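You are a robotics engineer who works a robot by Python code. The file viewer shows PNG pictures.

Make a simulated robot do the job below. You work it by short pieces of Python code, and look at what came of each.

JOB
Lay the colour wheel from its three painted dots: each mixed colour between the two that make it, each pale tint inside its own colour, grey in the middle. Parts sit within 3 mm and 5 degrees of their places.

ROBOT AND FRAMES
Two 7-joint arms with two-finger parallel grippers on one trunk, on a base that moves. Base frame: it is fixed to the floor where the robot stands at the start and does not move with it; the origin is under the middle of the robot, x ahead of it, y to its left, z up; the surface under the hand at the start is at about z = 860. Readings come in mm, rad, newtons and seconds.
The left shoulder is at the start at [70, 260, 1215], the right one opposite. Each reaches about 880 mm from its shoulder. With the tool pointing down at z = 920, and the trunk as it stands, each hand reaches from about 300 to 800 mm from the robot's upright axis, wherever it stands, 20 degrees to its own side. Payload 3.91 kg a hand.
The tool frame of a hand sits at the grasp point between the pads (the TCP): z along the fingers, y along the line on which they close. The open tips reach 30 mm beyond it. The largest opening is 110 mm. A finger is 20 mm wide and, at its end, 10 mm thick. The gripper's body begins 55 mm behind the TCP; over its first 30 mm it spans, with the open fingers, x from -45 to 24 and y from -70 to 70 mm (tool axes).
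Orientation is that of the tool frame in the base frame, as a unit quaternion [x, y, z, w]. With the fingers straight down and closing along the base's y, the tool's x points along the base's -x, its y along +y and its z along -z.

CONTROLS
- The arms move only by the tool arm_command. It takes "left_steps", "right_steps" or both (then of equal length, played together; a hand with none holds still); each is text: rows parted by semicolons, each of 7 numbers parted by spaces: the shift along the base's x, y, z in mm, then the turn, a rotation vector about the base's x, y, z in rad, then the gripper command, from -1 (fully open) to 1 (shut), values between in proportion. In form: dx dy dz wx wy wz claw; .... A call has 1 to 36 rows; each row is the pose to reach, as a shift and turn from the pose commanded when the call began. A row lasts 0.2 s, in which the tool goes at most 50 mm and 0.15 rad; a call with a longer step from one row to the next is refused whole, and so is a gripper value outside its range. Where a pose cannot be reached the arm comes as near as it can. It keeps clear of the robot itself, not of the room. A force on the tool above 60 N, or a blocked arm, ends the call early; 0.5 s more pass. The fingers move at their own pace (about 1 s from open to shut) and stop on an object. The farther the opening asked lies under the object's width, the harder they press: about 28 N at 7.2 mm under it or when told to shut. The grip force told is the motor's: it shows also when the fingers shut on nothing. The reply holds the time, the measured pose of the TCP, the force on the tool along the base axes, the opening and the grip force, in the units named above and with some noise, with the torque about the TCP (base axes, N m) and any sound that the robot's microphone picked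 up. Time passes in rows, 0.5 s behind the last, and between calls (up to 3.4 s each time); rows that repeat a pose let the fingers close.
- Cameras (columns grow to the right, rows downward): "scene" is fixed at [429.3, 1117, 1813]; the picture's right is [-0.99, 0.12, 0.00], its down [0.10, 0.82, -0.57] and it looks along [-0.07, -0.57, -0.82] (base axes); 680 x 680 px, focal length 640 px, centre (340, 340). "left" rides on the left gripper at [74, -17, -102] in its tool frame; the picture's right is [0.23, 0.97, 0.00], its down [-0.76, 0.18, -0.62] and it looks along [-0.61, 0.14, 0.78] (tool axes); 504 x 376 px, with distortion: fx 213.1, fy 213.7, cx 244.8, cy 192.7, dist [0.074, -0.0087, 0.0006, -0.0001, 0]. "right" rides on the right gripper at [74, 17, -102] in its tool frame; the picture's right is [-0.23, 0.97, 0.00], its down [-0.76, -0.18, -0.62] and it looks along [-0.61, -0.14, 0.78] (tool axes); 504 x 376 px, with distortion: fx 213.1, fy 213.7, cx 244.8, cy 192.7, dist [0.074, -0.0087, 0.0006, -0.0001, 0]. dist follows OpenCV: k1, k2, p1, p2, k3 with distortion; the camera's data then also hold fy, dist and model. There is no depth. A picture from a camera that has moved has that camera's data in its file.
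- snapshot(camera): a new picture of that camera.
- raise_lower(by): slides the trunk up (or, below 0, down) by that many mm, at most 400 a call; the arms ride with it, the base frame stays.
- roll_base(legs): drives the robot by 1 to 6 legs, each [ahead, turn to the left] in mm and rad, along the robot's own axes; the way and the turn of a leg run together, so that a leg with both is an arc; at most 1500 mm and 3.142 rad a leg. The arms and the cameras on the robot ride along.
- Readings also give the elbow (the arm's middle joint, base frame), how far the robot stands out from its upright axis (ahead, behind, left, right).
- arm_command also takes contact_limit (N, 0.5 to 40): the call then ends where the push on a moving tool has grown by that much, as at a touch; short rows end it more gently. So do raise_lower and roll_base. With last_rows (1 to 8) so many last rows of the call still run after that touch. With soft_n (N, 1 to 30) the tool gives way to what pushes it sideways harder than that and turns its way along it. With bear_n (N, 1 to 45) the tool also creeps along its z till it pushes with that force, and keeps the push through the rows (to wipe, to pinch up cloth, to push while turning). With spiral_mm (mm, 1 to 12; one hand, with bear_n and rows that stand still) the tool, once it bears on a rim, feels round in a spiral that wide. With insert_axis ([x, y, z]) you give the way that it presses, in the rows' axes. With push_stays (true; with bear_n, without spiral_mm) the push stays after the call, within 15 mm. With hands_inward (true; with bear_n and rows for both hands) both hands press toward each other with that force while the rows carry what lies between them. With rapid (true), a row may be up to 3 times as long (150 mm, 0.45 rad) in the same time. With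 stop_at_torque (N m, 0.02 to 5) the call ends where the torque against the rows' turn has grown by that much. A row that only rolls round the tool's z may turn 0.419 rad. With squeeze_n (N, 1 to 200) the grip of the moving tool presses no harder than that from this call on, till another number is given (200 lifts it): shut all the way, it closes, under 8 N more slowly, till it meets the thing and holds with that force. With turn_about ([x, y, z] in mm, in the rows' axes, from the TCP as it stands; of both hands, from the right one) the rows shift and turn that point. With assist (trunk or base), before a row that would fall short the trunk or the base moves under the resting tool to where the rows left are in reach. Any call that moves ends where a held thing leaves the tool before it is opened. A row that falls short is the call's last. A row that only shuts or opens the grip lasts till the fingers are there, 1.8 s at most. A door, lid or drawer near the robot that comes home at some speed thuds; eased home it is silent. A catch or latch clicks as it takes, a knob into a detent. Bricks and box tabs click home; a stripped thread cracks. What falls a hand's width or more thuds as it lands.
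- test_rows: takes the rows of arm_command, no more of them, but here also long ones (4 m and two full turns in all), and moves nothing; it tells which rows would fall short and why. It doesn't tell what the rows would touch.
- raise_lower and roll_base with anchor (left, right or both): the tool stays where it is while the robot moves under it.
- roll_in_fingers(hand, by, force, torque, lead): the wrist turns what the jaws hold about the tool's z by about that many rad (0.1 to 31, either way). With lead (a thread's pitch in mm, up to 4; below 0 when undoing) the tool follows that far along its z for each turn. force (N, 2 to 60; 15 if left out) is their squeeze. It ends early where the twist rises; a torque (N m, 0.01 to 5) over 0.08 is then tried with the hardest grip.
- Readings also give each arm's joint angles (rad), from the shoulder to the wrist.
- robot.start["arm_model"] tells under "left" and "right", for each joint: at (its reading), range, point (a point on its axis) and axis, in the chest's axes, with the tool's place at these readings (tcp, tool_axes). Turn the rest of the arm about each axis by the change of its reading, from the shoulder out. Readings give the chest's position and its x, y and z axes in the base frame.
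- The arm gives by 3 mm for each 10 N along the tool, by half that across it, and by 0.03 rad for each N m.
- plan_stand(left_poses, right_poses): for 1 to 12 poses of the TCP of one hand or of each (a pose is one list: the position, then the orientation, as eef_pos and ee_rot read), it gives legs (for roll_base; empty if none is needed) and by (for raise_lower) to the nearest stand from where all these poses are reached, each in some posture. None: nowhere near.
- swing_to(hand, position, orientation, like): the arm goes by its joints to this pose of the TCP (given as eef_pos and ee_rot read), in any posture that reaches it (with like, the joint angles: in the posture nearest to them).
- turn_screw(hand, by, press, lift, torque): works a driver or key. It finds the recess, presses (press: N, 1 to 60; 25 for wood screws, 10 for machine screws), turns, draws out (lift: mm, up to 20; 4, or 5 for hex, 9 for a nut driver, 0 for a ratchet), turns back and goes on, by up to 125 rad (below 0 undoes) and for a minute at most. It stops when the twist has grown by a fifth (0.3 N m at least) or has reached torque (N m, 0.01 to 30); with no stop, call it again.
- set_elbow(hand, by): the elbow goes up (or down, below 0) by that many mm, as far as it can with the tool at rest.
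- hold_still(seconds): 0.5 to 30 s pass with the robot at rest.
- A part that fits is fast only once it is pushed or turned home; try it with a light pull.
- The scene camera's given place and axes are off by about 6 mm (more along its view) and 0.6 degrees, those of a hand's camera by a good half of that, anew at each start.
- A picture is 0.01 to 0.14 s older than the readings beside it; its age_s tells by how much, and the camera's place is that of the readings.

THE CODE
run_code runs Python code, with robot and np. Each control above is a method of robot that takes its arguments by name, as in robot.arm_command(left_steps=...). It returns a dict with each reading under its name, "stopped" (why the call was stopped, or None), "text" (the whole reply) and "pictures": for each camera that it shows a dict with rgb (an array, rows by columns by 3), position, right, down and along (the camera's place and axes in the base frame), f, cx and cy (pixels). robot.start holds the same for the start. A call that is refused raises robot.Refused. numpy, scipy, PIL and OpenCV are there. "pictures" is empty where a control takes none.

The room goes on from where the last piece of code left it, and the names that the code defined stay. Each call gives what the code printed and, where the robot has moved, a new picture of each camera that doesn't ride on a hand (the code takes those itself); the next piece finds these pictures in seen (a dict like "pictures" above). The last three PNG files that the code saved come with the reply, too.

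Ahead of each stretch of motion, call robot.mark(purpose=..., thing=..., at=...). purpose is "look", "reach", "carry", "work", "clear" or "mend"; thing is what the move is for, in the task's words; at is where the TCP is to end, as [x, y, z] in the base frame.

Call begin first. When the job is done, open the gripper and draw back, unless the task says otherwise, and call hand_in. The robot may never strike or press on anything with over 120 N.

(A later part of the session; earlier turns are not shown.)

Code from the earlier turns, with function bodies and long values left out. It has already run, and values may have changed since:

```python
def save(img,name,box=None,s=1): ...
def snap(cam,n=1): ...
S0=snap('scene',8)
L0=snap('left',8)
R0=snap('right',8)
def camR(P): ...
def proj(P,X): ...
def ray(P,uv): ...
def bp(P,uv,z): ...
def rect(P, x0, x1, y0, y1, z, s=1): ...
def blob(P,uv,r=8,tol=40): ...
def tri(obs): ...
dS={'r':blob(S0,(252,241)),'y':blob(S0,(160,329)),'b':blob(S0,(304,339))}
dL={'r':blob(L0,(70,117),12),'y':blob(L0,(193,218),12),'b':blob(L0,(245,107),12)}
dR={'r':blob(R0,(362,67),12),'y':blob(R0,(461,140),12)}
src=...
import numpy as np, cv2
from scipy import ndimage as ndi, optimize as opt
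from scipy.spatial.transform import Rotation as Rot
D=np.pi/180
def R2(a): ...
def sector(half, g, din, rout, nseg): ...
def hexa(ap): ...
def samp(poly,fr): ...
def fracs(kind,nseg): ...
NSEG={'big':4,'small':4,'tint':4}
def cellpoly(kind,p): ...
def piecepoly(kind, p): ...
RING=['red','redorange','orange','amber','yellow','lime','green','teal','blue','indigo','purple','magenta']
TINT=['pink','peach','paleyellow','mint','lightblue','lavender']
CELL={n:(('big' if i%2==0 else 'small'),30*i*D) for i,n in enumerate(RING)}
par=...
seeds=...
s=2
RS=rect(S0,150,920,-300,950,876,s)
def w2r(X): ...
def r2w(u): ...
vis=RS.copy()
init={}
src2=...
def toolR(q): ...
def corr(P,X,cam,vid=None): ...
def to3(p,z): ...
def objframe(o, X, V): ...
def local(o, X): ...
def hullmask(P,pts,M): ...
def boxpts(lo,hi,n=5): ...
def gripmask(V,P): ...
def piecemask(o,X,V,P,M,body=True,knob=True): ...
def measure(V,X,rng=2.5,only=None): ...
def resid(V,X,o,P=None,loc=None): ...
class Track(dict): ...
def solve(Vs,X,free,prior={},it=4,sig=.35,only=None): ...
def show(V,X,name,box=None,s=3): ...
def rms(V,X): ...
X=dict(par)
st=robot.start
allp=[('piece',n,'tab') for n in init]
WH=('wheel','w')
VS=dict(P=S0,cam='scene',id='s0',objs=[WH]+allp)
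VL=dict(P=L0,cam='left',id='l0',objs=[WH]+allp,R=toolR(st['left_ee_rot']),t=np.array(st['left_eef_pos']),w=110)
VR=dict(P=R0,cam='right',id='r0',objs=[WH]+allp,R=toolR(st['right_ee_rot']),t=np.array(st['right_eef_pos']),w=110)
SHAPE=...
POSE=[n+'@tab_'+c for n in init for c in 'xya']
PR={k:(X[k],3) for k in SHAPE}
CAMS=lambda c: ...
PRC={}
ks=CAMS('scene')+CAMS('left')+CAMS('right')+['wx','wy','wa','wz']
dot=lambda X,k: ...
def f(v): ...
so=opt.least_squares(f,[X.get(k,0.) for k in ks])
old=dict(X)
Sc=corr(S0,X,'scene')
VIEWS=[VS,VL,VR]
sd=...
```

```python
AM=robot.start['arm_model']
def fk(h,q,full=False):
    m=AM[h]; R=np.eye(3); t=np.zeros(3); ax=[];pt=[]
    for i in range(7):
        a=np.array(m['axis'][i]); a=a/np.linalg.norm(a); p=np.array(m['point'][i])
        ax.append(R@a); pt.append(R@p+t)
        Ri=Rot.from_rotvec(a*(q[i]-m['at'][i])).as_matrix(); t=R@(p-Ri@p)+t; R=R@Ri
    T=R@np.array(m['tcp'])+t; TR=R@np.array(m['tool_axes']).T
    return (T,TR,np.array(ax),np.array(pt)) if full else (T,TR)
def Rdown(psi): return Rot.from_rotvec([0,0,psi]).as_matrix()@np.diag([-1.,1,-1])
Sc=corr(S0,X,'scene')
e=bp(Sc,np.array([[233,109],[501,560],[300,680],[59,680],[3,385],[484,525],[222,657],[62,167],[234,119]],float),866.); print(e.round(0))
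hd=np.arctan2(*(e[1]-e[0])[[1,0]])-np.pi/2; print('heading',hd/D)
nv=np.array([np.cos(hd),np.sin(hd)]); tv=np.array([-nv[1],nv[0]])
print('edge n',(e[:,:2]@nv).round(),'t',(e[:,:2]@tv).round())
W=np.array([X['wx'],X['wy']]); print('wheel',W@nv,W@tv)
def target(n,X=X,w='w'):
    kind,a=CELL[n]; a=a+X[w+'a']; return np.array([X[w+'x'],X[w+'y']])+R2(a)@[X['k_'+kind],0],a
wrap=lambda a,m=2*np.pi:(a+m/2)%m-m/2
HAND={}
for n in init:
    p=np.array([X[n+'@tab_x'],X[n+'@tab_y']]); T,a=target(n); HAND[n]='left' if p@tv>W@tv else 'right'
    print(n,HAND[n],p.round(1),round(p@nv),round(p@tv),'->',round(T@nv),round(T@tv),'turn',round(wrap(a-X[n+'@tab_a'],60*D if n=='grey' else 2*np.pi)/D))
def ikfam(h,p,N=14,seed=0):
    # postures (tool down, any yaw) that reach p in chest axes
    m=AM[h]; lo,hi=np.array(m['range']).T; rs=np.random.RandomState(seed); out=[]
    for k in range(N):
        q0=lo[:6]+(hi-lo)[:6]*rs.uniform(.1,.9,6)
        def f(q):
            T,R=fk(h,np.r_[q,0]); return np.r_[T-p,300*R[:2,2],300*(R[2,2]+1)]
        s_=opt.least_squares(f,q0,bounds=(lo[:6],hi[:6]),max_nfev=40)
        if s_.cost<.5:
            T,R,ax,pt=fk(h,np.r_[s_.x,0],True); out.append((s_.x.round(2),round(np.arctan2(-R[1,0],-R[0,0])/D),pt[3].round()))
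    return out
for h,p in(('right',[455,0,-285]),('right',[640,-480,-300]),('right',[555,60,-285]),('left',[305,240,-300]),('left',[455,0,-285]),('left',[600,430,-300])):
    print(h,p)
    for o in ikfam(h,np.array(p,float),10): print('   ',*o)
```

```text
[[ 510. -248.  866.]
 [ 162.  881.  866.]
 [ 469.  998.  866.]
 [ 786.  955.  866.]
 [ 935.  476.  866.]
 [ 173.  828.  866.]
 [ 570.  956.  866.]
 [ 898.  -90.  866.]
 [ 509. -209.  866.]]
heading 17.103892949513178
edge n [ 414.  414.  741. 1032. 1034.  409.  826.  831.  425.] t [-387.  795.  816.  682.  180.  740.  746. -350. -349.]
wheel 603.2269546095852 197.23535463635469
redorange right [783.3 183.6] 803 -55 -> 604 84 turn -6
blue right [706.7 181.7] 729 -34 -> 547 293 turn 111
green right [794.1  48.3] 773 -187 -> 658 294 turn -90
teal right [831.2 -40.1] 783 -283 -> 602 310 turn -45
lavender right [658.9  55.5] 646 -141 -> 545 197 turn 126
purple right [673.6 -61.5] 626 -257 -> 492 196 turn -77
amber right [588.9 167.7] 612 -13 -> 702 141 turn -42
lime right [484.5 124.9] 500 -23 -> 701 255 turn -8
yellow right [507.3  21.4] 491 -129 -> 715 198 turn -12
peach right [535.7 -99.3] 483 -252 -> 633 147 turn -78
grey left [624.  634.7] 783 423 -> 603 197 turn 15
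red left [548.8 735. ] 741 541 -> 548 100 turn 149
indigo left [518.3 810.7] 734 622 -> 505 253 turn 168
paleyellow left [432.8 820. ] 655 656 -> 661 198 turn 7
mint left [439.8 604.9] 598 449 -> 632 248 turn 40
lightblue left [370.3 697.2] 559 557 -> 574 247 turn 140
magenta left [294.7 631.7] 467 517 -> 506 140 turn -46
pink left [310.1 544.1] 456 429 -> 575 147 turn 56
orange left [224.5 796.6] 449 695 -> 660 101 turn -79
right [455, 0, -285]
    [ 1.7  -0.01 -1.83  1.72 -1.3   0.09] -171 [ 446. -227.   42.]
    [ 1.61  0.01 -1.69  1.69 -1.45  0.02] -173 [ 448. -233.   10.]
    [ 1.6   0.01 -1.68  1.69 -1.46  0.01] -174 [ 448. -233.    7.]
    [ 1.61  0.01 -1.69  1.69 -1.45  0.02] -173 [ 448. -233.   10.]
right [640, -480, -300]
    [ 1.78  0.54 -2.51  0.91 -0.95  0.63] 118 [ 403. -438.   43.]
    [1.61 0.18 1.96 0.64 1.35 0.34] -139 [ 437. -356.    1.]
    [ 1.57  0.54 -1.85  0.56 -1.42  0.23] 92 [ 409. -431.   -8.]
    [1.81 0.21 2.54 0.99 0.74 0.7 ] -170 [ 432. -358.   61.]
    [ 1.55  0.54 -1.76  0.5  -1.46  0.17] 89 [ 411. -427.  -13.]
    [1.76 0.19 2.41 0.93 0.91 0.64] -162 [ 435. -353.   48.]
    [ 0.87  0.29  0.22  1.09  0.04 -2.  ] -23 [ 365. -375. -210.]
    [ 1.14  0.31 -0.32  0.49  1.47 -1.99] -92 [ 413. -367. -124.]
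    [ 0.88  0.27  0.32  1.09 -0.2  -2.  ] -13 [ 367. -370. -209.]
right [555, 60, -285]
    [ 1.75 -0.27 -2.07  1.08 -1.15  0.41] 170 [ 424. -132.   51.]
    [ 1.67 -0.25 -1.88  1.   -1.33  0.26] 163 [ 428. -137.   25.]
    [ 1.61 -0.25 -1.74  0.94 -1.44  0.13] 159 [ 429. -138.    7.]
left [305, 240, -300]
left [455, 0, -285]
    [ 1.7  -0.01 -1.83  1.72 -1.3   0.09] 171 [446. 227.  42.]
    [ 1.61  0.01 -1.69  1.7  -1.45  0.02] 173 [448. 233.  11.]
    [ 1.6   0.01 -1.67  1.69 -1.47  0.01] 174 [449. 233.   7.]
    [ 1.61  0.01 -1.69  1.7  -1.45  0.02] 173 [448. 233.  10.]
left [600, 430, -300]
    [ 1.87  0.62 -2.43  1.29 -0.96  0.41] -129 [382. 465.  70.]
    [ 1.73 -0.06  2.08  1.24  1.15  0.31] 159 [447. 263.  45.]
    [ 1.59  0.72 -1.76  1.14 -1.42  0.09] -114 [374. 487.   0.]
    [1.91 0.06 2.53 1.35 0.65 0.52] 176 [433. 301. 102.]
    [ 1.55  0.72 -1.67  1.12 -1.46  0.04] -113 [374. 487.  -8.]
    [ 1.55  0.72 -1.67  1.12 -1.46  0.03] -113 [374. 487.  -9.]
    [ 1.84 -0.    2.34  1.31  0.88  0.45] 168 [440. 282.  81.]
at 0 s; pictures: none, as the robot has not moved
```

```python
def rod(a,th):
    K=np.array([[0,-a[2],a[1]],[a[2],0,-a[0]],[-a[1],a[0],0]]); return np.eye(3)+np.sin(th)*K+(1-np.cos(th))*K@K
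AMn={h:dict(ax=np.array(m['axis'])/np.linalg.norm(m['axis'],axis=1)[:,None],pt=np.array(m['point']),at=np.array(m['at']),lo=np.array(m['range'])[:,0],hi=np.array(m['range'])[:,1],tcp=np.array(m['tcp']),TR=np.array(m['tool_axes']).T) for h,m in AM.items()}
def fk(h,q,full=False):
    m=AMn[h]; R=np.eye(3); t=np.zeros(3); ax=np.zeros((7,3));pt=np.zeros((7,3))
    for i in range(7):
        a=m['ax'][i]; p=m['pt'][i]; ax[i]=R@a; pt[i]=R@p+t
        Ri=rod(a,q[i]-m['at'][i]); t=R@(p-Ri@p)+t; R=R@Ri
    T=R@m['tcp']+t; TR=R@m['TR']
    return (T,TR,ax,pt) if full else (T,TR)
def ik5(h,p,q,it=40,push=True):
    m=AMn[h]; q=np.array(q,float); q[6]=0
    for k in range(it):
        T,R,ax,pt=fk(h,q,True); z=R[:,2]
        e=np.r_[(p-T)/300,np.cross(z,[0,0,-1.])[:2]]
        J=np.vstack([np.cross(ax,T-pt).T/300,ax.T[:2]])[:,:6]
        dl=(q-m['lo'])[:6]; dh=(m['hi']-q)[:6]
        g=np.exp(-dl/.15)-np.exp(-dh/.15)
        Ji=J.T@np.linalg.inv(J@J.T+1e-4*np.eye(5)); d=Ji@e
        if push and k<it-6: d+=(np.eye(6)-Ji@J)@np.clip(g*.4,-.2,.2)
        d*=min(1,.25/(abs(d).max()+1e-9)); q[:6]+=d
    T,R,ax,pt=fk(h,q,True); mg=np.minimum(q-m['lo'],m['hi']-q)[:6]
    return q,np.linalg.norm(T-p),mg.min(),int(mg.argmin())+1,np.arctan2(-R[1,0],-R[0,0]),pt[3]
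seedsq={'leftA':('left',AMn['left']['at']),'leftB':('left',[2.1,.3,-2.1,1.6,-1.1,.6,0]),'rightB':('right',AMn['right']['at'])}
for dz in(-290,-390,-470):
  for nm,(h,q0) in seedsq.items():
    sg=1 if h=='left' else -1; print(nm,dz,'cols y=',[sg*y for y in(-120,0,120,240,360,480)])
    for x in(680,600,520,440,360,290):
        row=''
        for y in(-120,0,120,240,360,480):
            q,e,mg,j,psi,el=ik5(h,np.array([x,sg*y,dz],float),q0)
            row+=(f'{mg:5.2f}j{j}/{psi/D:4.0f}  ' if e<2 else '     --       ')
        print('  ',x,row)
```

```text
leftA -290 cols y= [-120, 0, 120, 240, 360, 480]
   680      --       -0.97j2/ 163  -0.71j2/-170  -0.48j2/-155  -0.31j2/-145  -0.21j2/-145  
   600 -1.17j2/ 155  -0.84j2/ 177  -0.55j2/-171  -0.29j2/-159  -0.09j2/-144  -0.05j1/-129  
   520 -1.10j2/ 159  -0.78j2/ 168  -0.47j2/ 179  -0.18j2/-168   0.04j1/-150   0.12j1/-134  
   440 -1.11j2/ 147  -0.79j2/ 156  -0.46j2/ 167  -0.12j2/-177   0.14j1/-157   0.27j1/-136  
   360 -1.12j2/ 139  -0.85j2/ 144  -0.52j2/ 154  -0.13j2/ 171   0.14j4/-164   0.34j4/-137  
   290 -1.16j2/ 130  -0.94j2/ 132  -0.69j2/ 140  -0.24j2/ 159  -0.08j4/-168   0.15j4/-137  
leftB -290 cols y= [-120, 0, 120, 240, 360, 480]
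   680      --       -0.27j3/-174   0.25j3/-139   0.31j5/-132   0.28j5/-117  -0.11j3/-113  
   600 -0.20j2/-179   0.22j2/-163   0.39j5/-160   0.37j5/-150   0.34j5/-134   0.29j5/-115  
   520 -0.02j2/-177   0.32j2/ 180   0.43j5/-175   0.39j5/-163   0.33j5/-145   0.28j5/-124  
   440  0.05j2/ 168   0.34j2/ 164   0.44j5/ 170   0.37j4/-176   0.31j5/-155   0.23j5/-131  
   360  0.02j2/ 152   0.29j2/ 148   0.19j4/ 154   0.08j4/ 170   0.13j4/-164   0.15j5/-135  
   290 -0.05j2/ 139   0.20j2/ 133  -0.02j4/ 136  -0.17j4/ 153  -0.11j4/-174   0.00j5/-138  
rightB -290 cols y= [120, 0, -120, -240, -360, -480]
   680      --       -0.28j3/ 174   0.25j3/ 139   0.31j5/ 132   0.28j5/ 117  -0.11j3/ 113  
   600 -0.20j2/ 179   0.22j2/ 163   0.39j5/ 160   0.37j5/ 150   0.34j5/ 134   0.29j5/ 115  
   520 -0.02j2/ 177   0.32j2/-180   0.43j5/ 175   0.39j5/ 163   0.33j5/ 145   0.28j5/ 124  
   440  0.04j2/-167   0.34j2/-164   0.44j5/-170   0.37j4/ 176   0.31j5/ 155   0.23j5/ 131  
   360  0.02j2/-152   0.29j2/-148   0.19j4/-154   0.08j4/-170   0.13j4/ 165   0.15j5/ 135  
   290 -0.05j2/-138   0.20j2/-133  -0.02j4/-136  -0.17j4/-153  -0.11j4/ 174   0.00j5/ 138  
leftA -390 cols y= [-120, 0, 120, 240, 360, 480]
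   680      --            --       -0.75j2/-174  -0.51j2/-157  -0.37j1/-149  -0.47j1/-156  
   600 -1.20j2/ 146  -0.88j2/-179  -0.57j2/-168  -0.31j2/-156  -0.27j1/-143  -0.29j1/-131  
   520 -1.13j2/ 164  -0.79j2/ 174  -0.49j2/-177  -0.24j1/-164  -0.21j1/-148  -0.15j1/-135  
   440 -1.12j2/ 155  -0.79j2/ 162  -0.46j2/ 173  -0.23j1/-172  -0.15j1/-153  -0.02j1/-137  
   360 -1.20j2/ 142  -0.86j2/ 150  -0.50j2/ 160  -0.26j1/ 178  -0.11j1/-158   0.08j1/-136  
   290 -1.35j2/ 128  -0.99j2/ 137  -0.62j2/ 146  -0.32j1/ 166  -0.13j1/-159   0.18j1/-132  
leftB -390 cols y= [-120, 0, 120, 240, 360, 480]
   680      --            --        0.04j3/-144   0.33j3/-126   0.24j3/-115  -0.25j3/-131  
   600 -0.46j3/ 164   0.18j2/-154   0.41j5/-154   0.42j5/-144   0.41j5/-130   0.39j5/-111  
   520 -0.06j2/-168   0.30j2/-173   0.43j5/-169   0.42j5/-157   0.41j5/-140   0.40j5/-120  
   440  0.03j2/ 176   0.33j2/ 171   0.43j5/ 177   0.41j5/-168   0.39j5/-148   0.39j5/-126  
   360  0.01j2/ 160   0.28j2/ 156   0.36j4/ 162   0.25j4/ 179   0.31j4/-156   0.36j5/-129  
   290 -0.06j2/ 147   0.19j2/ 141   0.16j4/ 145   0.04j4/ 164   0.10j4/-162   0.32j4/-129  
rightB -390 cols y= [120, 0, -120, -240, -360, -480]
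   680      --            --        0.04j3/ 144   0.33j3/ 126   0.24j3/ 116  -0.25j3/ 131  
   600 -0.47j3/-164   0.17j2/ 154   0.41j5/ 154   0.42j5/ 145   0.41j5/ 130   0.39j5/ 111  
   520 -0.06j2/ 168   0.30j2/ 173   0.43j5/ 169   0.42j5/ 157   0.41j5/ 140   0.40j5/ 121  
   440  0.03j2/-176   0.32j2/-171   0.43j5/-177   0.41j5/ 169   0.39j5/ 148   0.39j5/ 126  
   360  0.01j2/-160   0.28j2/-156   0.36j4/-162   0.25j4/-179   0.30j4/ 156   0.36j5/ 129  
   290 -0.06j2/-147   0.19j2/-141   0.16j4/-145   0.04j4/-164   0.10j4/ 162   0.32j4/ 129  
leftA -470 cols y= [-120, 0, 120, 240, 360, 480]
   680      --            --       -0.79j2/ 168  -0.58j2/-169  -0.60j1/-164       --       
   600      --       -0.94j2/ 179  -0.62j2/-164  -0.46j1/-153  -0.46j1/-142  -0.49j1/-134  
   520 -1.18j2/ 164  -0.81j2/ 180  -0.50j2/-171  -0.43j1/-159  -0.41j1/-145  -0.39j1/-133  
   440 -1.12j2/ 163  -0.78j2/ 170  -0.46j2/ 180  -0.44j1/-166  -0.39j1/-148  -0.28j1/-136  
   360 -1.15j2/ 152  -0.82j2/ 158  -0.49j1/ 169  -0.49j1/-173  -0.37j1/-152  -0.22j1/-135  
   290 -1.25j2/ 141  -0.91j2/ 147  -0.55j1/ 156  -0.57j1/ 178  -0.40j1/-152  -0.21j1/-130  
leftB -470 cols y= [-120, 0, 120, 240, 360, 480]
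   680      --            --       -0.44j3/-175  -0.08j3/-142  -0.18j3/-140       --       
   600      --        0.05j2/-151   0.43j5/-145   0.46j5/-137   0.48j5/-124   0.48j5/-106  
   520 -0.18j2/-162   0.28j2/-163   0.45j5/-161   0.47j5/-149   0.49j5/-134   0.52j5/-116  
   440  0.01j2/-172   0.33j2/-179   0.44j5/-174   0.46j5/-160   0.49j5/-141   0.53j5/-121  
   360  0.02j2/ 172   0.30j2/ 166   0.40j5/ 173   0.42j5/-170   0.48j5/-146   0.56j5/-122  
   290 -0.02j2/ 159   0.23j2/ 153   0.35j5/ 158   0.27j4/ 179   0.32j4/-149   0.50j4/-121  
rightB -470 cols y= [120, 0, -120, -240, -360, -480]
   680      --            --       -0.45j3/ 175  -0.09j3/ 143  -0.18j3/ 140       --       
   600      --        0.05j2/ 151   0.43j5/ 145   0.46j5/ 137   0.48j5/ 124   0.48j5/ 106  
   520 -0.18j2/ 163   0.28j2/ 163   0.45j5/ 161   0.47j5/ 150   0.50j5/ 134   0.52j5/ 116  
   440  0.01j2/ 172   0.32j2/ 179   0.44j5/ 174   0.46j5/ 160   0.49j5/ 141   0.53j5/ 121  
   360  0.02j2/-172   0.30j2/-166   0.40j5/-172   0.42j5/ 170   0.48j5/ 146   0.56j3/ 122  
   290 -0.03j2/-159   0.23j2/-153   0.35j5/-158   0.27j4/-179   0.32j4/ 149   0.50j4/ 121
at 0 s; pictures: none, as the robot has not moved
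```

```python
def margins(n0,t0,dh,up,verbose=False):
    o=n0*nv+t0*tv; H=hd+dh; res=[]
    for n in init:
        h=HAND[n]; q0=[2.1,.3,-2.1,1.6,-1.1,.6,0]
        for nm,p,zs in(('pick',np.array([X[n+'@tab_x'],X[n+'@tab_y']]),(912,975)),('place',target(n)[0],(928,975))):
            pr=R2(-H)@(p-o)
            if nm=='place' and (pr[1]*(1 if h=='left' else -1)>-30) and not verbose: continue
            if nm=='pick' and 350<pr[0]<570 and not verbose: continue
            rr=[ik5(h,np.r_[pr,z-1215-up],q0,it=25) for z in zs]
            r=min(rr,key=lambda r:r[2]-r[1]/10); res.append((round(r[2]-max(0,r[1]-1)/10,2),n,nm,r[3],round(r[4]/D)))
    return sorted(res)
for n0,t0,dh,up in((150,197,0,60),(150,197,0,100),(150,197,0,140),(130,197,0,100),(150,150,6*D,110),(150,100,11*D,110),(150,240,-5*D,110)):
    print(n0,t0,round(dh/D),up,[(float(a),b,c,d) for a,b,c,d,e in margins(n0,t0,dh,up)[:6]])
print(bp(Sc,np.array([[24,170],[32,205]],float),866.)@np.array([[*nv,0],[*tv,0]]).T)
print('leg',bp(Sc,np.array([[420,664]],float),0.)@np.array([[*nv,0],[*tv,0]]).T)
save(S0['rgb'],'a.png',(240,380,600,680),3); save(S0['rgb'],'b.png',(0,80,120,260),5)
```

```text
150 197 0 60 [(-0.09, 'pink', 'pick', 4), (-0.04, 'magenta', 'pick', 4), (0.03, 'orange', 'pick', 5), (0.04, 'yellow', 'pick', 4), (0.05, 'teal', 'place', 2), (0.06, 'green', 'place', 2)]
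150 197 0 100 [(-0.02, 'pink', 'pick', 4), (0.03, 'magenta', 'pick', 4), (0.04, 'green', 'place', 2), (0.04, 'teal', 'place', 2), (0.05, 'orange', 'place', 2), (0.09, 'blue', 'place', 2)]
150 197 0 140 [(0.02, 'green', 'place', 2), (0.02, 'orange', 'place', 2), (0.03, 'teal', 'place', 2), (0.07, 'lime', 'place', 2), (0.07, 'pink', 'pick', 4), (0.09, 'blue', 'place', 2)]
130 197 0 100 [(0.01, 'green', 'place', 2), (0.01, 'orange', 'place', 2), (0.03, 'teal', 'place', 2), (0.04, 'pink', 'pick', 4), (0.05, 'lime', 'place', 2), (0.09, 'blue', 'place', 2)]
150 150 6 110 [(0.02, 'yellow', 'pick', 4), (0.03, 'orange', 'place', 2), (0.03, 'teal', 'place', 2), (0.04, 'green', 'place', 2), (0.08, 'blue', 'place', 2), (0.08, 'lime', 'pick', 4)]
150 100 11 110 [(-0.05, 'yellow', 'pick', 4), (-0.01, 'teal', 'place', 2), (-0.0, 'green', 'place', 2), (0.0, 'peach', 'pick', 4), (0.04, 'blue', 'place', 2), (0.05, 'orange', 'place', 2)]
150 240 -5 110 [(-0.2, 'teal', 'pick', 3), (-0.05, 'pink', 'pick', 4), (-0.04, 'magenta', 'pick', 4), (0.03, 'orange', 'place', 2), (0.04, 'green', 'place', 2), (0.05, 'teal', 'place', 2)]
[[ 910.25944827 -376.48904658]
 [ 912.79432103 -254.77958779]]
leg [[454.47636729 795.39265823]]
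at 0 s; pictures: a.png, b.png
```

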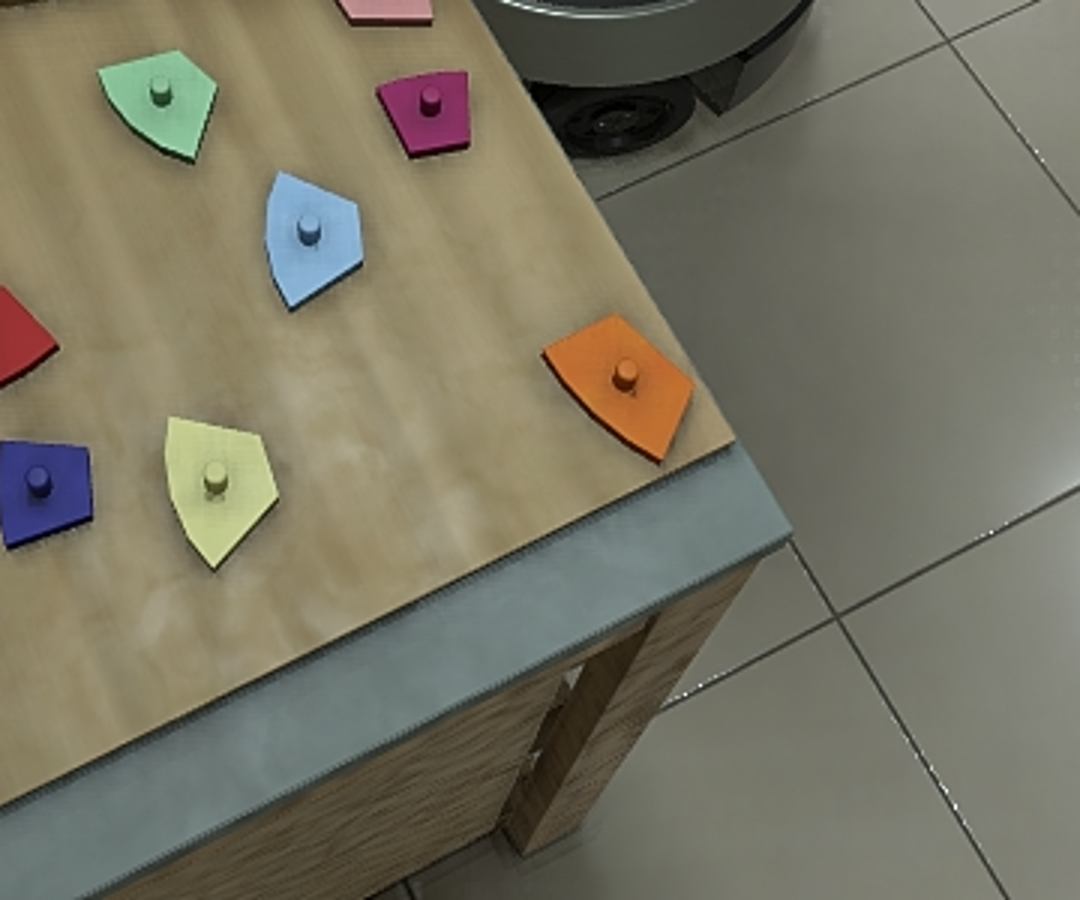

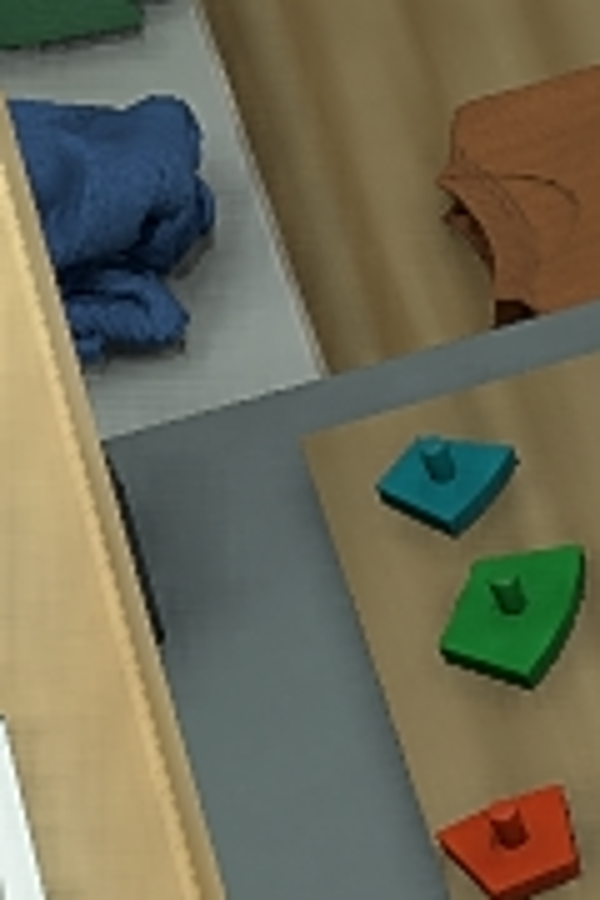

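```python
# margin table over (x,y,dz) for the elbow-forward posture, y towards the arm's own side
gx=np.arange(160,741,30.); gy=np.arange(-150,691,40.); gz=np.array([-240,-310,-380,-450.])
import time; t0_=time.time()
MT=np.full((len(gx),len(gy),len(gz)),-1.); PT=np.zeros_like(MT)
for k,z in enumerate(gz):
  for i,x in enumerate(gx):
    for j,y in enumerate(gy):
        d=np.hypot(x-70,y-260)
        if d>680 or d<150: continue
        q,e,mg,jj,psi,el=ik5('left',np.array([x,y,z]),[2.1,.3+max(0,y-260)/600,-2.1,1.6,-1.1,.6,0],it=22)
        MT[i,j,k]=max(-1,mg-max(0,e-1)/20)
print(time.time()-t0_)
from scipy.interpolate import RegularGridInterpolator as RGI
MI=RGI((gx,gy,gz),MT,bounds_error=False,fill_value=-1)
def phase(h,n0,t0,dh,up):
    o=n0*nv+t0*tv; H=hd+dh; sg=1 if h=='left' else -1; pts=[]
    for p,zs in PP[h]:
        pr=R2(-H)@(p-o); pts+=[[pr[0],sg*pr[1],z-1215-up] for z in zs]
    return MI(pts).min()
PP={h:[(np.array([X[n+'@tab_x'],X[n+'@tab_y']]),(912,975)) for n in init if HAND[n]==h]+[(target(n)[0],(928,975)) for n in init if HAND[n]==h] for h in('left','right')}
res=[]
for n0 in(90,110,130,150):
  for t0 in(120,160,200,240):
    for up in(20,60,100,140):
        a=max((phase('right',n0,t0,d*D,up),d) for d in range(0,50,3)); b=max((phase('left',n0,t0,-d*D,up),-d) for d in range(0,50,3))
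        res.append((round(min(a[0],b[0]),2),n0,t0,up,round(a[0],2),a[1],round(b[0],2),b[1]))
for r in sorted(res)[::-1][:16]: print(*r)
```

```text
15.179975271224976
0.17 90 160 140 0.17 15 0.17 -6
0.14 110 160 140 0.14 12 0.14 -3
0.13 90 200 140 0.18 15 0.13 -9
0.13 90 160 100 0.13 12 0.13 -3
0.12 90 120 140 0.12 18 0.18 -6
0.11 110 200 140 0.17 9 0.11 -6
0.1 130 160 140 0.11 9 0.1 0
0.1 110 160 100 0.1 9 0.1 0
0.09 110 120 140 0.09 15 0.2 0
0.09 90 200 100 0.15 12 0.09 -6
0.08 90 120 100 0.08 15 0.15 -3
0.07 90 160 60 0.09 9 0.07 0
0.06 150 160 140 0.06 9 0.06 0
0.05 130 200 140 0.16 6 0.05 -3
0.05 130 160 100 0.05 6 0.05 0
0.05 130 120 140 0.05 12 0.14 0
at 0 s; pictures: none, as the robot has not moved
```

```python
MI=RGI((gx,gy,gz),MT,bounds_error=False,fill_value=None)
res=[]
for n0 in(30,50,70,90,110):
  for t0 in(100,130,160,190,220):
    for up in(100,130,160,190):
        a=max((phase('right',n0,t0,d*D,up),d) for d in range(0,50,2)); b=max((phase('left',n0,t0,-d*D,up),-d) for d in range(-10,50,2))
        res.append((round(min(a[0],b[0]),2),n0,t0,up,round(a[0],2),a[1],round(b[0],2),b[1]))
for r in sorted(res)[::-1][:12]: print(*r)
r=sorted(res)[-1]
for h,d in(('right',r[5]),('left',r[7])):
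    print(h,[(float(a),b,c,d_,e) for a,b,c,d_,e in margins(r[1],r[2],d*D,r[3],True) if HAND[b]==h])
```

```text
0.29 50 160 190 0.32 24 0.29 -16
0.28 70 160 190 0.3 20 0.28 -12
0.28 50 190 190 0.32 24 0.28 -16
0.27 70 130 190 0.27 22 0.29 -12
0.27 50 130 190 0.3 24 0.27 -18
0.27 30 190 190 0.3 26 0.27 -22
0.26 30 220 190 0.26 26 0.28 -20
0.25 70 190 190 0.28 22 0.25 -14
0.25 50 220 190 0.32 24 0.25 -18
0.25 30 130 160 0.26 26 0.25 -20
0.24 90 160 190 0.27 18 0.24 -10
0.23 90 130 190 0.23 20 0.28 -8
right [(0.09, 'teal', 'pick', 3, 103), (0.32, 'lime', 'pick', 4, 155), (0.32, 'yellow', 'pick', 4, 134), (0.39, 'redorange', 'pick', 3, 104), (0.42, 'green', 'place', 2, 143), (0.42, 'peach', 'pick', 3, 107), (0.42, 'purple', 'place', 3, -180), (0.43, 'lavender', 'place', 3, 170), (0.43, 'lime', 'place', 5, 140), (0.43, 'teal', 'place', 2, 154), (0.44, 'yellow', 'place', 3, 138), (0.45, 'amber', 'place', 3, 140), (0.45, 'blue', 'place', 3, 170), (0.45, 'peach', 'place', 3, 152), (0.45, 'redorange', 'place', 3, 152), (0.46, 'amber', 'pick', 3, 140), (0.46, 'green', 'pick', 3, 97), (0.47, 'blue', 'pick', 3, 122), (0.48, 'lavender', 'pick', 3, 118), (0.48, 'purple', 'pick', 3, 101)]
left [(0.15, 'grey', 'pick', 3, -115), (0.28, 'pink', 'pick', 4, -151), (0.32, 'indigo', 'pick', 3, -95), (0.39, 'magenta', 'pick', 4, -130), (0.39, 'orange', 'pick', 3, -95), (0.41, 'orange', 'place', 2, -145), (0.42, 'indigo', 'place', 3, -172), (0.43, 'magenta', 'place', 3, -180), (0.44, 'grey', 'place', 3, -160), (0.44, 'lightblue', 'place', 3, -161), (0.44, 'pink', 'place', 3, -167), (0.45, 'mint', 'place', 3, -151), (0.45, 'paleyellow', 'place', 3, -149), (0.45, 'red', 'place', 3, -172), (0.46, 'red', 'pick', 3, -102), (0.47, 'mint', 'pick', 3, -132), (0.48, 'lightblue', 'pick', 3, -118), (0.48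, 'paleyellow', 'pick', 3, -95)]
at 0 s; pictures: none, as the robot has not moved
```

```python
for h,d in(('right',19),('left',-10)):
    print(h,[(float(a),b,c,d_) for a,b,c,d_,e in margins(80,155,d*D,175,True) if HAND[b]==h][:5])
o=80*nv+155*tv; v=o-np.array([1.,.8]); a1=np.arctan2(v[1],v[0]); print(o,a1/D)
robot.mark(purpose='reach',thing='a stand from which the right hand reaches its pieces and the colour wheel',at=[float(x) for x in np.r_[o+R2(hd+19*D)@[455,33],1365]])
r=robot.raise_lower(by=175); print(r['stopped'])
r=robot.roll_base(legs=[[0,float(a1)],[float(np.linalg.norm(v)),0],[0,float(hd+19*D-a1)]]); print(r['text'])
```

```text
right [(0.24, 'yellow', 'pick', 4), (0.25, 'lime', 'pick', 4), (0.3, 'green', 'place', 2), (0.31, 'teal', 'place', 2), (0.36, 'blue', 'place', 2)]
left [(0.23, 'pink', 'pick', 4), (0.31, 'orange', 'place', 2), (0.33, 'grey', 'pick', 3), (0.33, 'magenta', 'pick', 4), (0.38, 'red', 'place', 2)]
[ 30.87552654 171.67324154] 80.08263371263436
None
time: 10.1
left_eef_pos: [56.7, 762.6, 1294.5]
left_ee_rot: [-0.315, 0.949, 0.0, 0.0]
left_contact_force: [-0.6, -0.1, -0.4]
left_ft_torque: [0.0, -0.01, 0.01]
left_gripper_width: 109.8
left_grip_force: 0.1
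left_joint angles: [-0.246, 2.222, 0.319, 2.147, -1.203, 0.522, 2.435]
left_elbow: [-178.1, 706.4, 1611.1]
right_eef_pos: [374.6, 466.6, 1364.9]
right_ee_rot: [-0.315, 0.949, 0.0, -0.001]
right_contact_force: [-0.1, -0.4, -0.4]
right_ft_torque: [-0.01, 0.02, -0.02]
right_gripper_width: 110.2
right_grip_force: 0.0
right_joint angles: [2.391, -0.099, -1.923, 1.56, -1.124, 0.82, -3.012]
right_elbow: [411.3, 209.3, 1654.3]
trunk travel left (down, up): [-898.0, 42.0]
robot x, y, heading: [28.7, 168.9, 0.642]
stands out: [504.0, 284.0, 639.0, 323.0]
chest position: [28.8, 168.2, 1387.8]
chest axes: [[0.802, 0.5973, -0.0005], [-0.5973, 0.802, 0.0002], [0.0005, 0.0002, 1.0]]
at 10 s; pictures: scene
```

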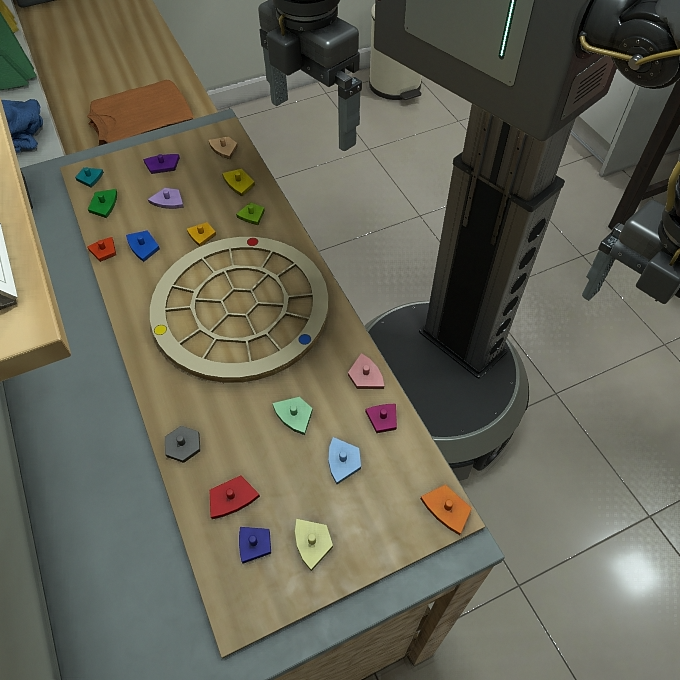

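```python
LAST=r
MOUNT={}
print({k:r[k] for k in('right_eef_pos','right_ee_rot')})
ps=[robot.snapshot(camera='right')['pictures']['right'] for i in range(4)]
for p in ps: print(p['position'],p['right'],p['along'])
for h,P,rr in(('left',L0,st),('right',R0,st),('right',ps[0],r)):
    R=toolR(rr[h+'_ee_rot']); print(h,(P['position']-rr[h+'_eef_pos'])@R,(camR(P)@R).round(4).tolist())
S1=snap('scene',6); R1=snap('right',6); L1=snap('left',4)
save(R1['rgb'],'a.png',None,2.4); save(L1['rgb'],'b.png',None,2)
```

```text
{'right_eef_pos': [374.6, 466.6, 1364.9], 'right_ee_rot': [-0.315, 0.949, 0.0, -0.001]}
[ 305.9  435.2 1466.8] [-3.991e-01  9.169e-01 -1.000e-04] [ 0.5715  0.2486 -0.7821]
[ 305.9  435.2 1466.8] [-3.991e-01  9.169e-01 -1.000e-04] [ 0.5715  0.2486 -0.7821]
[ 305.9  435.2 1466.8] [-3.991e-01  9.169e-01 -1.000e-04] [ 0.5715  0.2486 -0.7821]
[ 305.9  435.2 1466.8] [-3.991e-01  9.169e-01 -1.000e-04] [ 0.5715  0.2486 -0.7821]
left [  73.56385284  -18.14716385 -100.5       ] [[0.2278, 0.9737, -0.0023], [-0.7612, 0.1766, -0.6239], [-0.6071, 0.1439, 0.7815]]
right [  73.16665363   16.74636665 -100.3       ] [[-0.2278, 0.9737, -0.0007], [-0.7613, -0.1786, -0.6233], [-0.6071, -0.1414, 0.782]]
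right [  74.03379455   15.97739229 -101.74959558] [[-0.2284, 0.9736, 0.0003], [-0.7602, -0.1781, -0.6248], [-0.6082, -0.1429, 0.7808]]
at 10 s; pictures: a.png, b.png
```

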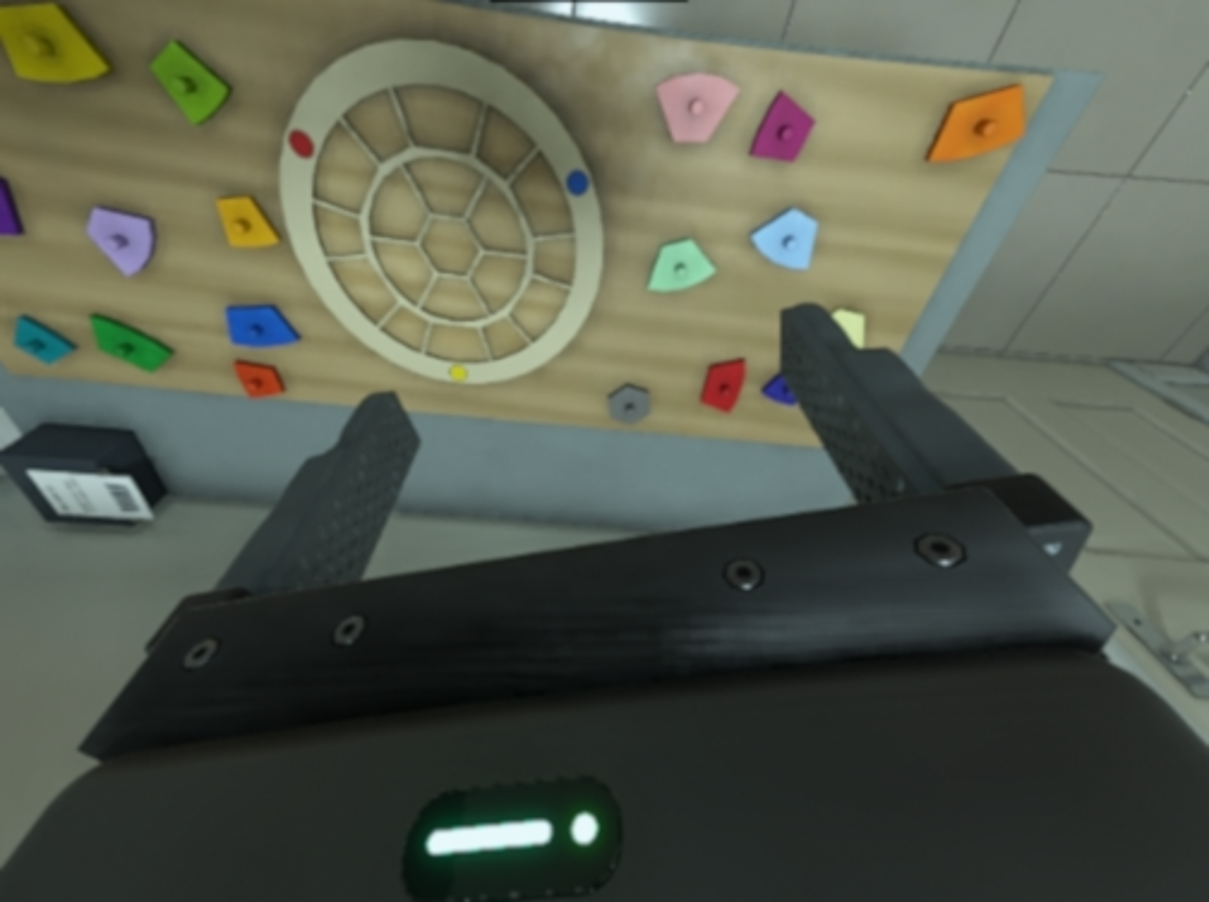

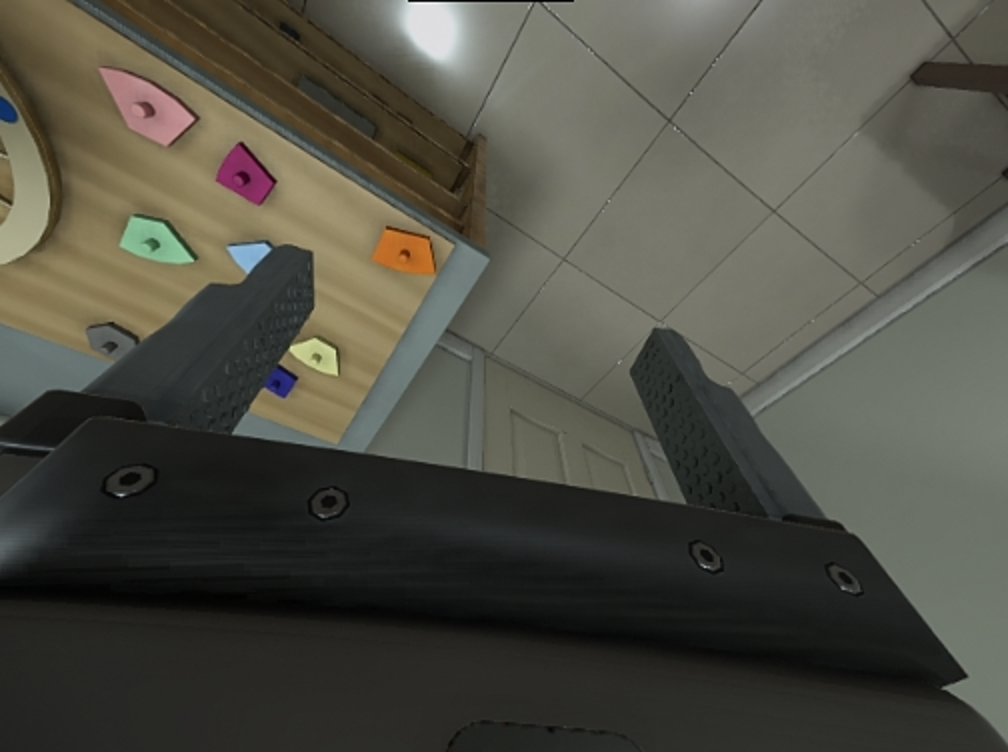

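```python
def orth(M):
    u,s_,vt=np.linalg.svd(np.array(M,float)); return u@vt
MP={'right':np.array([74.,17,-102]),'left':np.array([74.,-17,-102])}
def mountR(sg):
    al=np.array([-.6076,-.1422*sg,.7814]); al/=np.linalg.norm(al); ri=np.array([al[1],-al[0],0]); ri/=np.linalg.norm(ri)
    return np.array([ri,np.cross(al,ri),al])
MR={'right':mountR(1),'left':mountR(-1)}; print(MR)
def toolfrom(h,P):
    R=camR(P).T@MR[h]; return R,P['position']-R@MP[h]
VID=[0]
def mkview(h,P,objs,w,occ=[]):
    VID[0]+=1; V=dict(P=P,cam=h,id=f'{h[0]}v{VID[0]}',objs=list(objs),w=w,occ=list(occ))
    if h!='scene': V['R'],V['t']=toolfrom(h,P)
    return V
VL['R'],VL['t']=toolfrom('left',L0); VR['R'],VR['t']=toolfrom('right',R0)
VS1=mkview('scene',S1,[WH]+allp,0); VR1=mkview('right',R1,[WH]+allp,110); VL1=mkview('left',L1,[WH]+allp,110)
VIEWS=[VS1,VL,VR,VR1,VL1]
VK=lambda V:[f"v_{V['id']}_{i}" for i in range(6)]
def vprior(Vs,sp=.3,sr=.5):
    return {k:(0,sp if i<3 else sr) for V in Vs if V['cam']!='scene' for i,k in enumerate(VK(V))}
for rg in(3,2.5,2,1.5,1.5):
    for V in VIEWS: measure(V,X,min(rg,2) if V is VS1 else rg)
    vp=vprior(VIEWS)
    sd=solve(VIEWS,X,SHAPE+POSE+ks+['pz']+list(vp),{**PR,**vp},it=3,sig=.35 if rg<3 else 1)
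for V in VIEWS: print(rms(V,X), np.round([X.get(k,0) for k in VK(V)],2))
print({k:(round(float(X[k]),2),round(float(sd[k]),2)) for k in SHAPE+ks+['pz']})
for n in init: print(n,[round(float(X[n+'@tab_'+c]/(D if c=='a' else 1)),1) for c in 'xya'])
Rc=corr(R1,X,'right')
bx=bp(Rc,np.array([[42,424],[134,430],[166,494]])/2.4,869.); print('box foot',(bx[:,:2]@nv).round(),(bx[:,:2]@tv).round())
for z in(940,970,1000):
    bx=bp(Rc,np.array([[0,456],[103,463],[157,520],[46,520]])/2.4,z); print('box top',z,(bx[:,:2]@nv).round(),(bx[:,:2]@tv).round())
```

```text
{'right': array([[-0.227878  ,  0.97368969,  0.        ],
       [-0.760847  , -0.17806525, -0.62402293],
       [-0.60760469, -0.1422011 ,  0.78140603]]), 'left': array([[ 0.227878  ,  0.97368969,  0.        ],
       [-0.760847  ,  0.17806525, -0.62402293],
       [-0.60760469,  0.1422011 ,  0.78140603]])}
{'w': (809, 0.09), 'redorange': (29, 0.04), 'blue': (50, 0.1), 'green': (43, 0.09), 'teal': (39, 0.09), 'lavender': (50, 0.1), 'purple': (31, 0.1), 'amber': (39, 0.06), 'lime': (35, 0.07), 'yellow': (36, 0.06), 'peach': (28, 0.06), 'grey': (33, 0.06), 'red': (31, 0.09), 'indigo': (24, 0.18), 'paleyellow': (29, 0.11), 'mint': (22, 0.03), 'lightblue': (31, 0.06), 'magenta': (34, 0.14), 'pink': (36, 0.06), 'orange': (31, 0.17)} [0 0 0 0 0 0]
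{'w': (521, 0.09), 'lime': (28, 0.08), 'grey': (14, 0.11), 'indigo': (23, 0.08), 'paleyellow': (56, 0.11), 'mint': (24, 0.05), 'lightblue': (45, 0.04), 'magenta': (58, 0.08), 'pink': (27, 0.05)} [ 0.1   0.01  0.16 -0.32 -0.18  0.32]
{'w': (492, 0.16), 'blue': (23, 0.15), 'lavender': (25, 0.05), 'purple': (26, 0.06), 'amber': (11, 0.06), 'lime': (22, 0.06), 'yellow': (22, 0.13), 'peach': (30, 0.05)} [-0.02 -0.18  0.32  0.31 -0.27 -0.65]
{'w': (807, 0.15), 'redorange': (21, 0.04), 'blue': (25, 0.13), 'green': (30, 0.1), 'teal': (37, 0.13), 'lavender': (27, 0.1), 'purple': (8, 0.36), 'amber': (26, 0.04), 'lime': (20, 0.06), 'yellow': (25, 0.18), 'grey': (28, 0.11), 'red': (22, 0.29), 'mint': (22, 0.05), 'lightblue': (30, 0.09), 'magenta': (28, 0.04), 'pink': (40, 0.18), 'orange': (26, 0.1), 'indigo': (9, 0.23)} [-0.07  0.18 -0.28 -0.42 -0.01  0.67]
{'w': (17, 0.07), 'paleyellow': (9, 0.07), 'mint': (29, 0.06), 'magenta': (25, 0.06), 'pink': (24, 0.04), 'orange': (22, 0.11)} [ 0.   -0.01 -0.21  0.19  0.32 -0.26]
{'half': (18.01, 0.01), 'w_g': (1.87, 0.02), 'w_dbig': (87.38, 0.16), 'w_dsmall': (89.83, 0.17), 'w_rout': (136.32, 0.24), 'w_dtint': (31.3, 0.07), 'w_rtint': (82.75, 0.15), 'w_hex': (27.55, 0.07), 'w_dot': (151.03, 0.28), 'w_dr': (11.17, 0.06), 'p_g': (2.04, 0.19), 'p_dbig': (87.38, 0.73), 'p_dsmall': (89.56, 0.76), 'p_rout': (135.17, 0.76), 'p_dtint': (31.34, 0.39), 'p_rtint': (81.91, 0.39), 'p_hex': (27.57, 0.11), 'k_big': (111.76, 0.76), 'k_small': (113.48, 0.77), 'k_tint': (58.4, 0.42), 'kr': (4.96, 0.16), 'kh': (15.57, 0.24), 'pt': (9.71, 0.19), 'c_scene_0': (1.9, 2.2), 'c_scene_1': (-2.98, 1.71), 'c_scene_2': (-9.98, 2.33), 'c_scene_3': (2.14, 0.45), 'c_scene_4': (0.52, 1.19), 'c_scene_5': (-9.83, 1.6), 'c_left_0': (-1.2, 1.22), 'c_left_1': (2.61, 1.37), 'c_left_2':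 (6.96, 1.56), 'c_left_3': (4.43, 0.8), 'c_left_4': (-4.55, 1.3), 'c_left_5': (3.37, 1.54), 'c_right_0': (0.79, 1.21), 'c_right_1': (3.1, 1.49), 'c_right_2': (-1.06, 1.48), 'c_right_3': (3.2, 0.75), 'c_right_4': (0.3, 1.29), 'c_right_5': (3.02, 1.55), 'wx': (522.87, 1.41), 'wy': (366.93, 1.48), 'wa': (-1.79, 0.0), 'wz': (888.49, 1.86), 'pz': (878.23, 1.87)}
redorange [788.8, 184.2, 293.6]
blue [711.9, 182.1, 27.2]
green [800.4, 48.6, 167.5]
teal [837.1, -40.7, 152.8]
lavender [664.2, 55.3, 71.2]
purple [679.1, -62.0, 274.8]
amber [593.6, 167.9, 29.1]
lime [488.9, 124.8, 56.1]
yellow [511.8, 21.0, 29.5]
peach [540.8, -100.1, 36.1]
grey [628.6, 637.1, 2.2]
red [552.8, 737.6, 108.9]
indigo [522.0, 814.0, -0.4]
paleyellow [436.1, 823.2, 10.5]
mint [443.5, 607.0, 37.9]
lightblue [373.4, 699.6, 357.2]
magenta [297.5, 633.7, 273.8]
pink [312.9, 545.7, 201.6]
orange [226.1, 799.3, 36.4]
box foot [ 919.  916. 1035.] [-353. -244. -248.]
box top 940 [ 917.  915. 1015. 1029.] [-344. -233. -210. -348.]
box top 970 [889. 887. 981. 994.] [-306. -202. -179. -310.]
box top 1000 [861. 860. 948. 960.] [-268. -170. -149. -272.]
at 10 s; pictures: none, as the robot has not moved
```

```python
def tipview(V,Y,s=10):
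    P=corr(V['P'],Y,V['cam']); out=[]
    for sg in(-1,1):
        w=V['w']/2*sg
        f=lambda p: proj(P,np.array(p,float)@V['R'].T+V['t'])
        c=np.round(f([0,w,20])).astype(int); r_=30
        im=cv2.resize(np.clip(P['rgb'][c[1]-r_:c[1]+r_,c[0]-r_:c[0]+r_]*1.5,0,255).astype(np.uint8),None,fx=s,fy=s,interpolation=cv2.INTER_CUBIC)
        for p in([10,w,30],[-10,w,30],[10,w+10*sg,30],[10,w,20],[-10,w,20],[10,w,10],[-10,w,10],[10,w,0],[-10,w,0],[0,w,30]):
            u=(f(p)-(c-r_)+.5)*s-.5; cv2.circle(im,(int(u[0]),int(u[1])),3,(255,0,0),-1)
        out.append(im)
    return np.hstack(out)
save(np.vstack([tipview(VR1,X),tipview(VR1,{})]),'a.png'); save(np.vstack([tipview(VL,X),tipview(VL,{})]),'b.png')
```

```text
at 10 s; pictures: a.png, b.png
```

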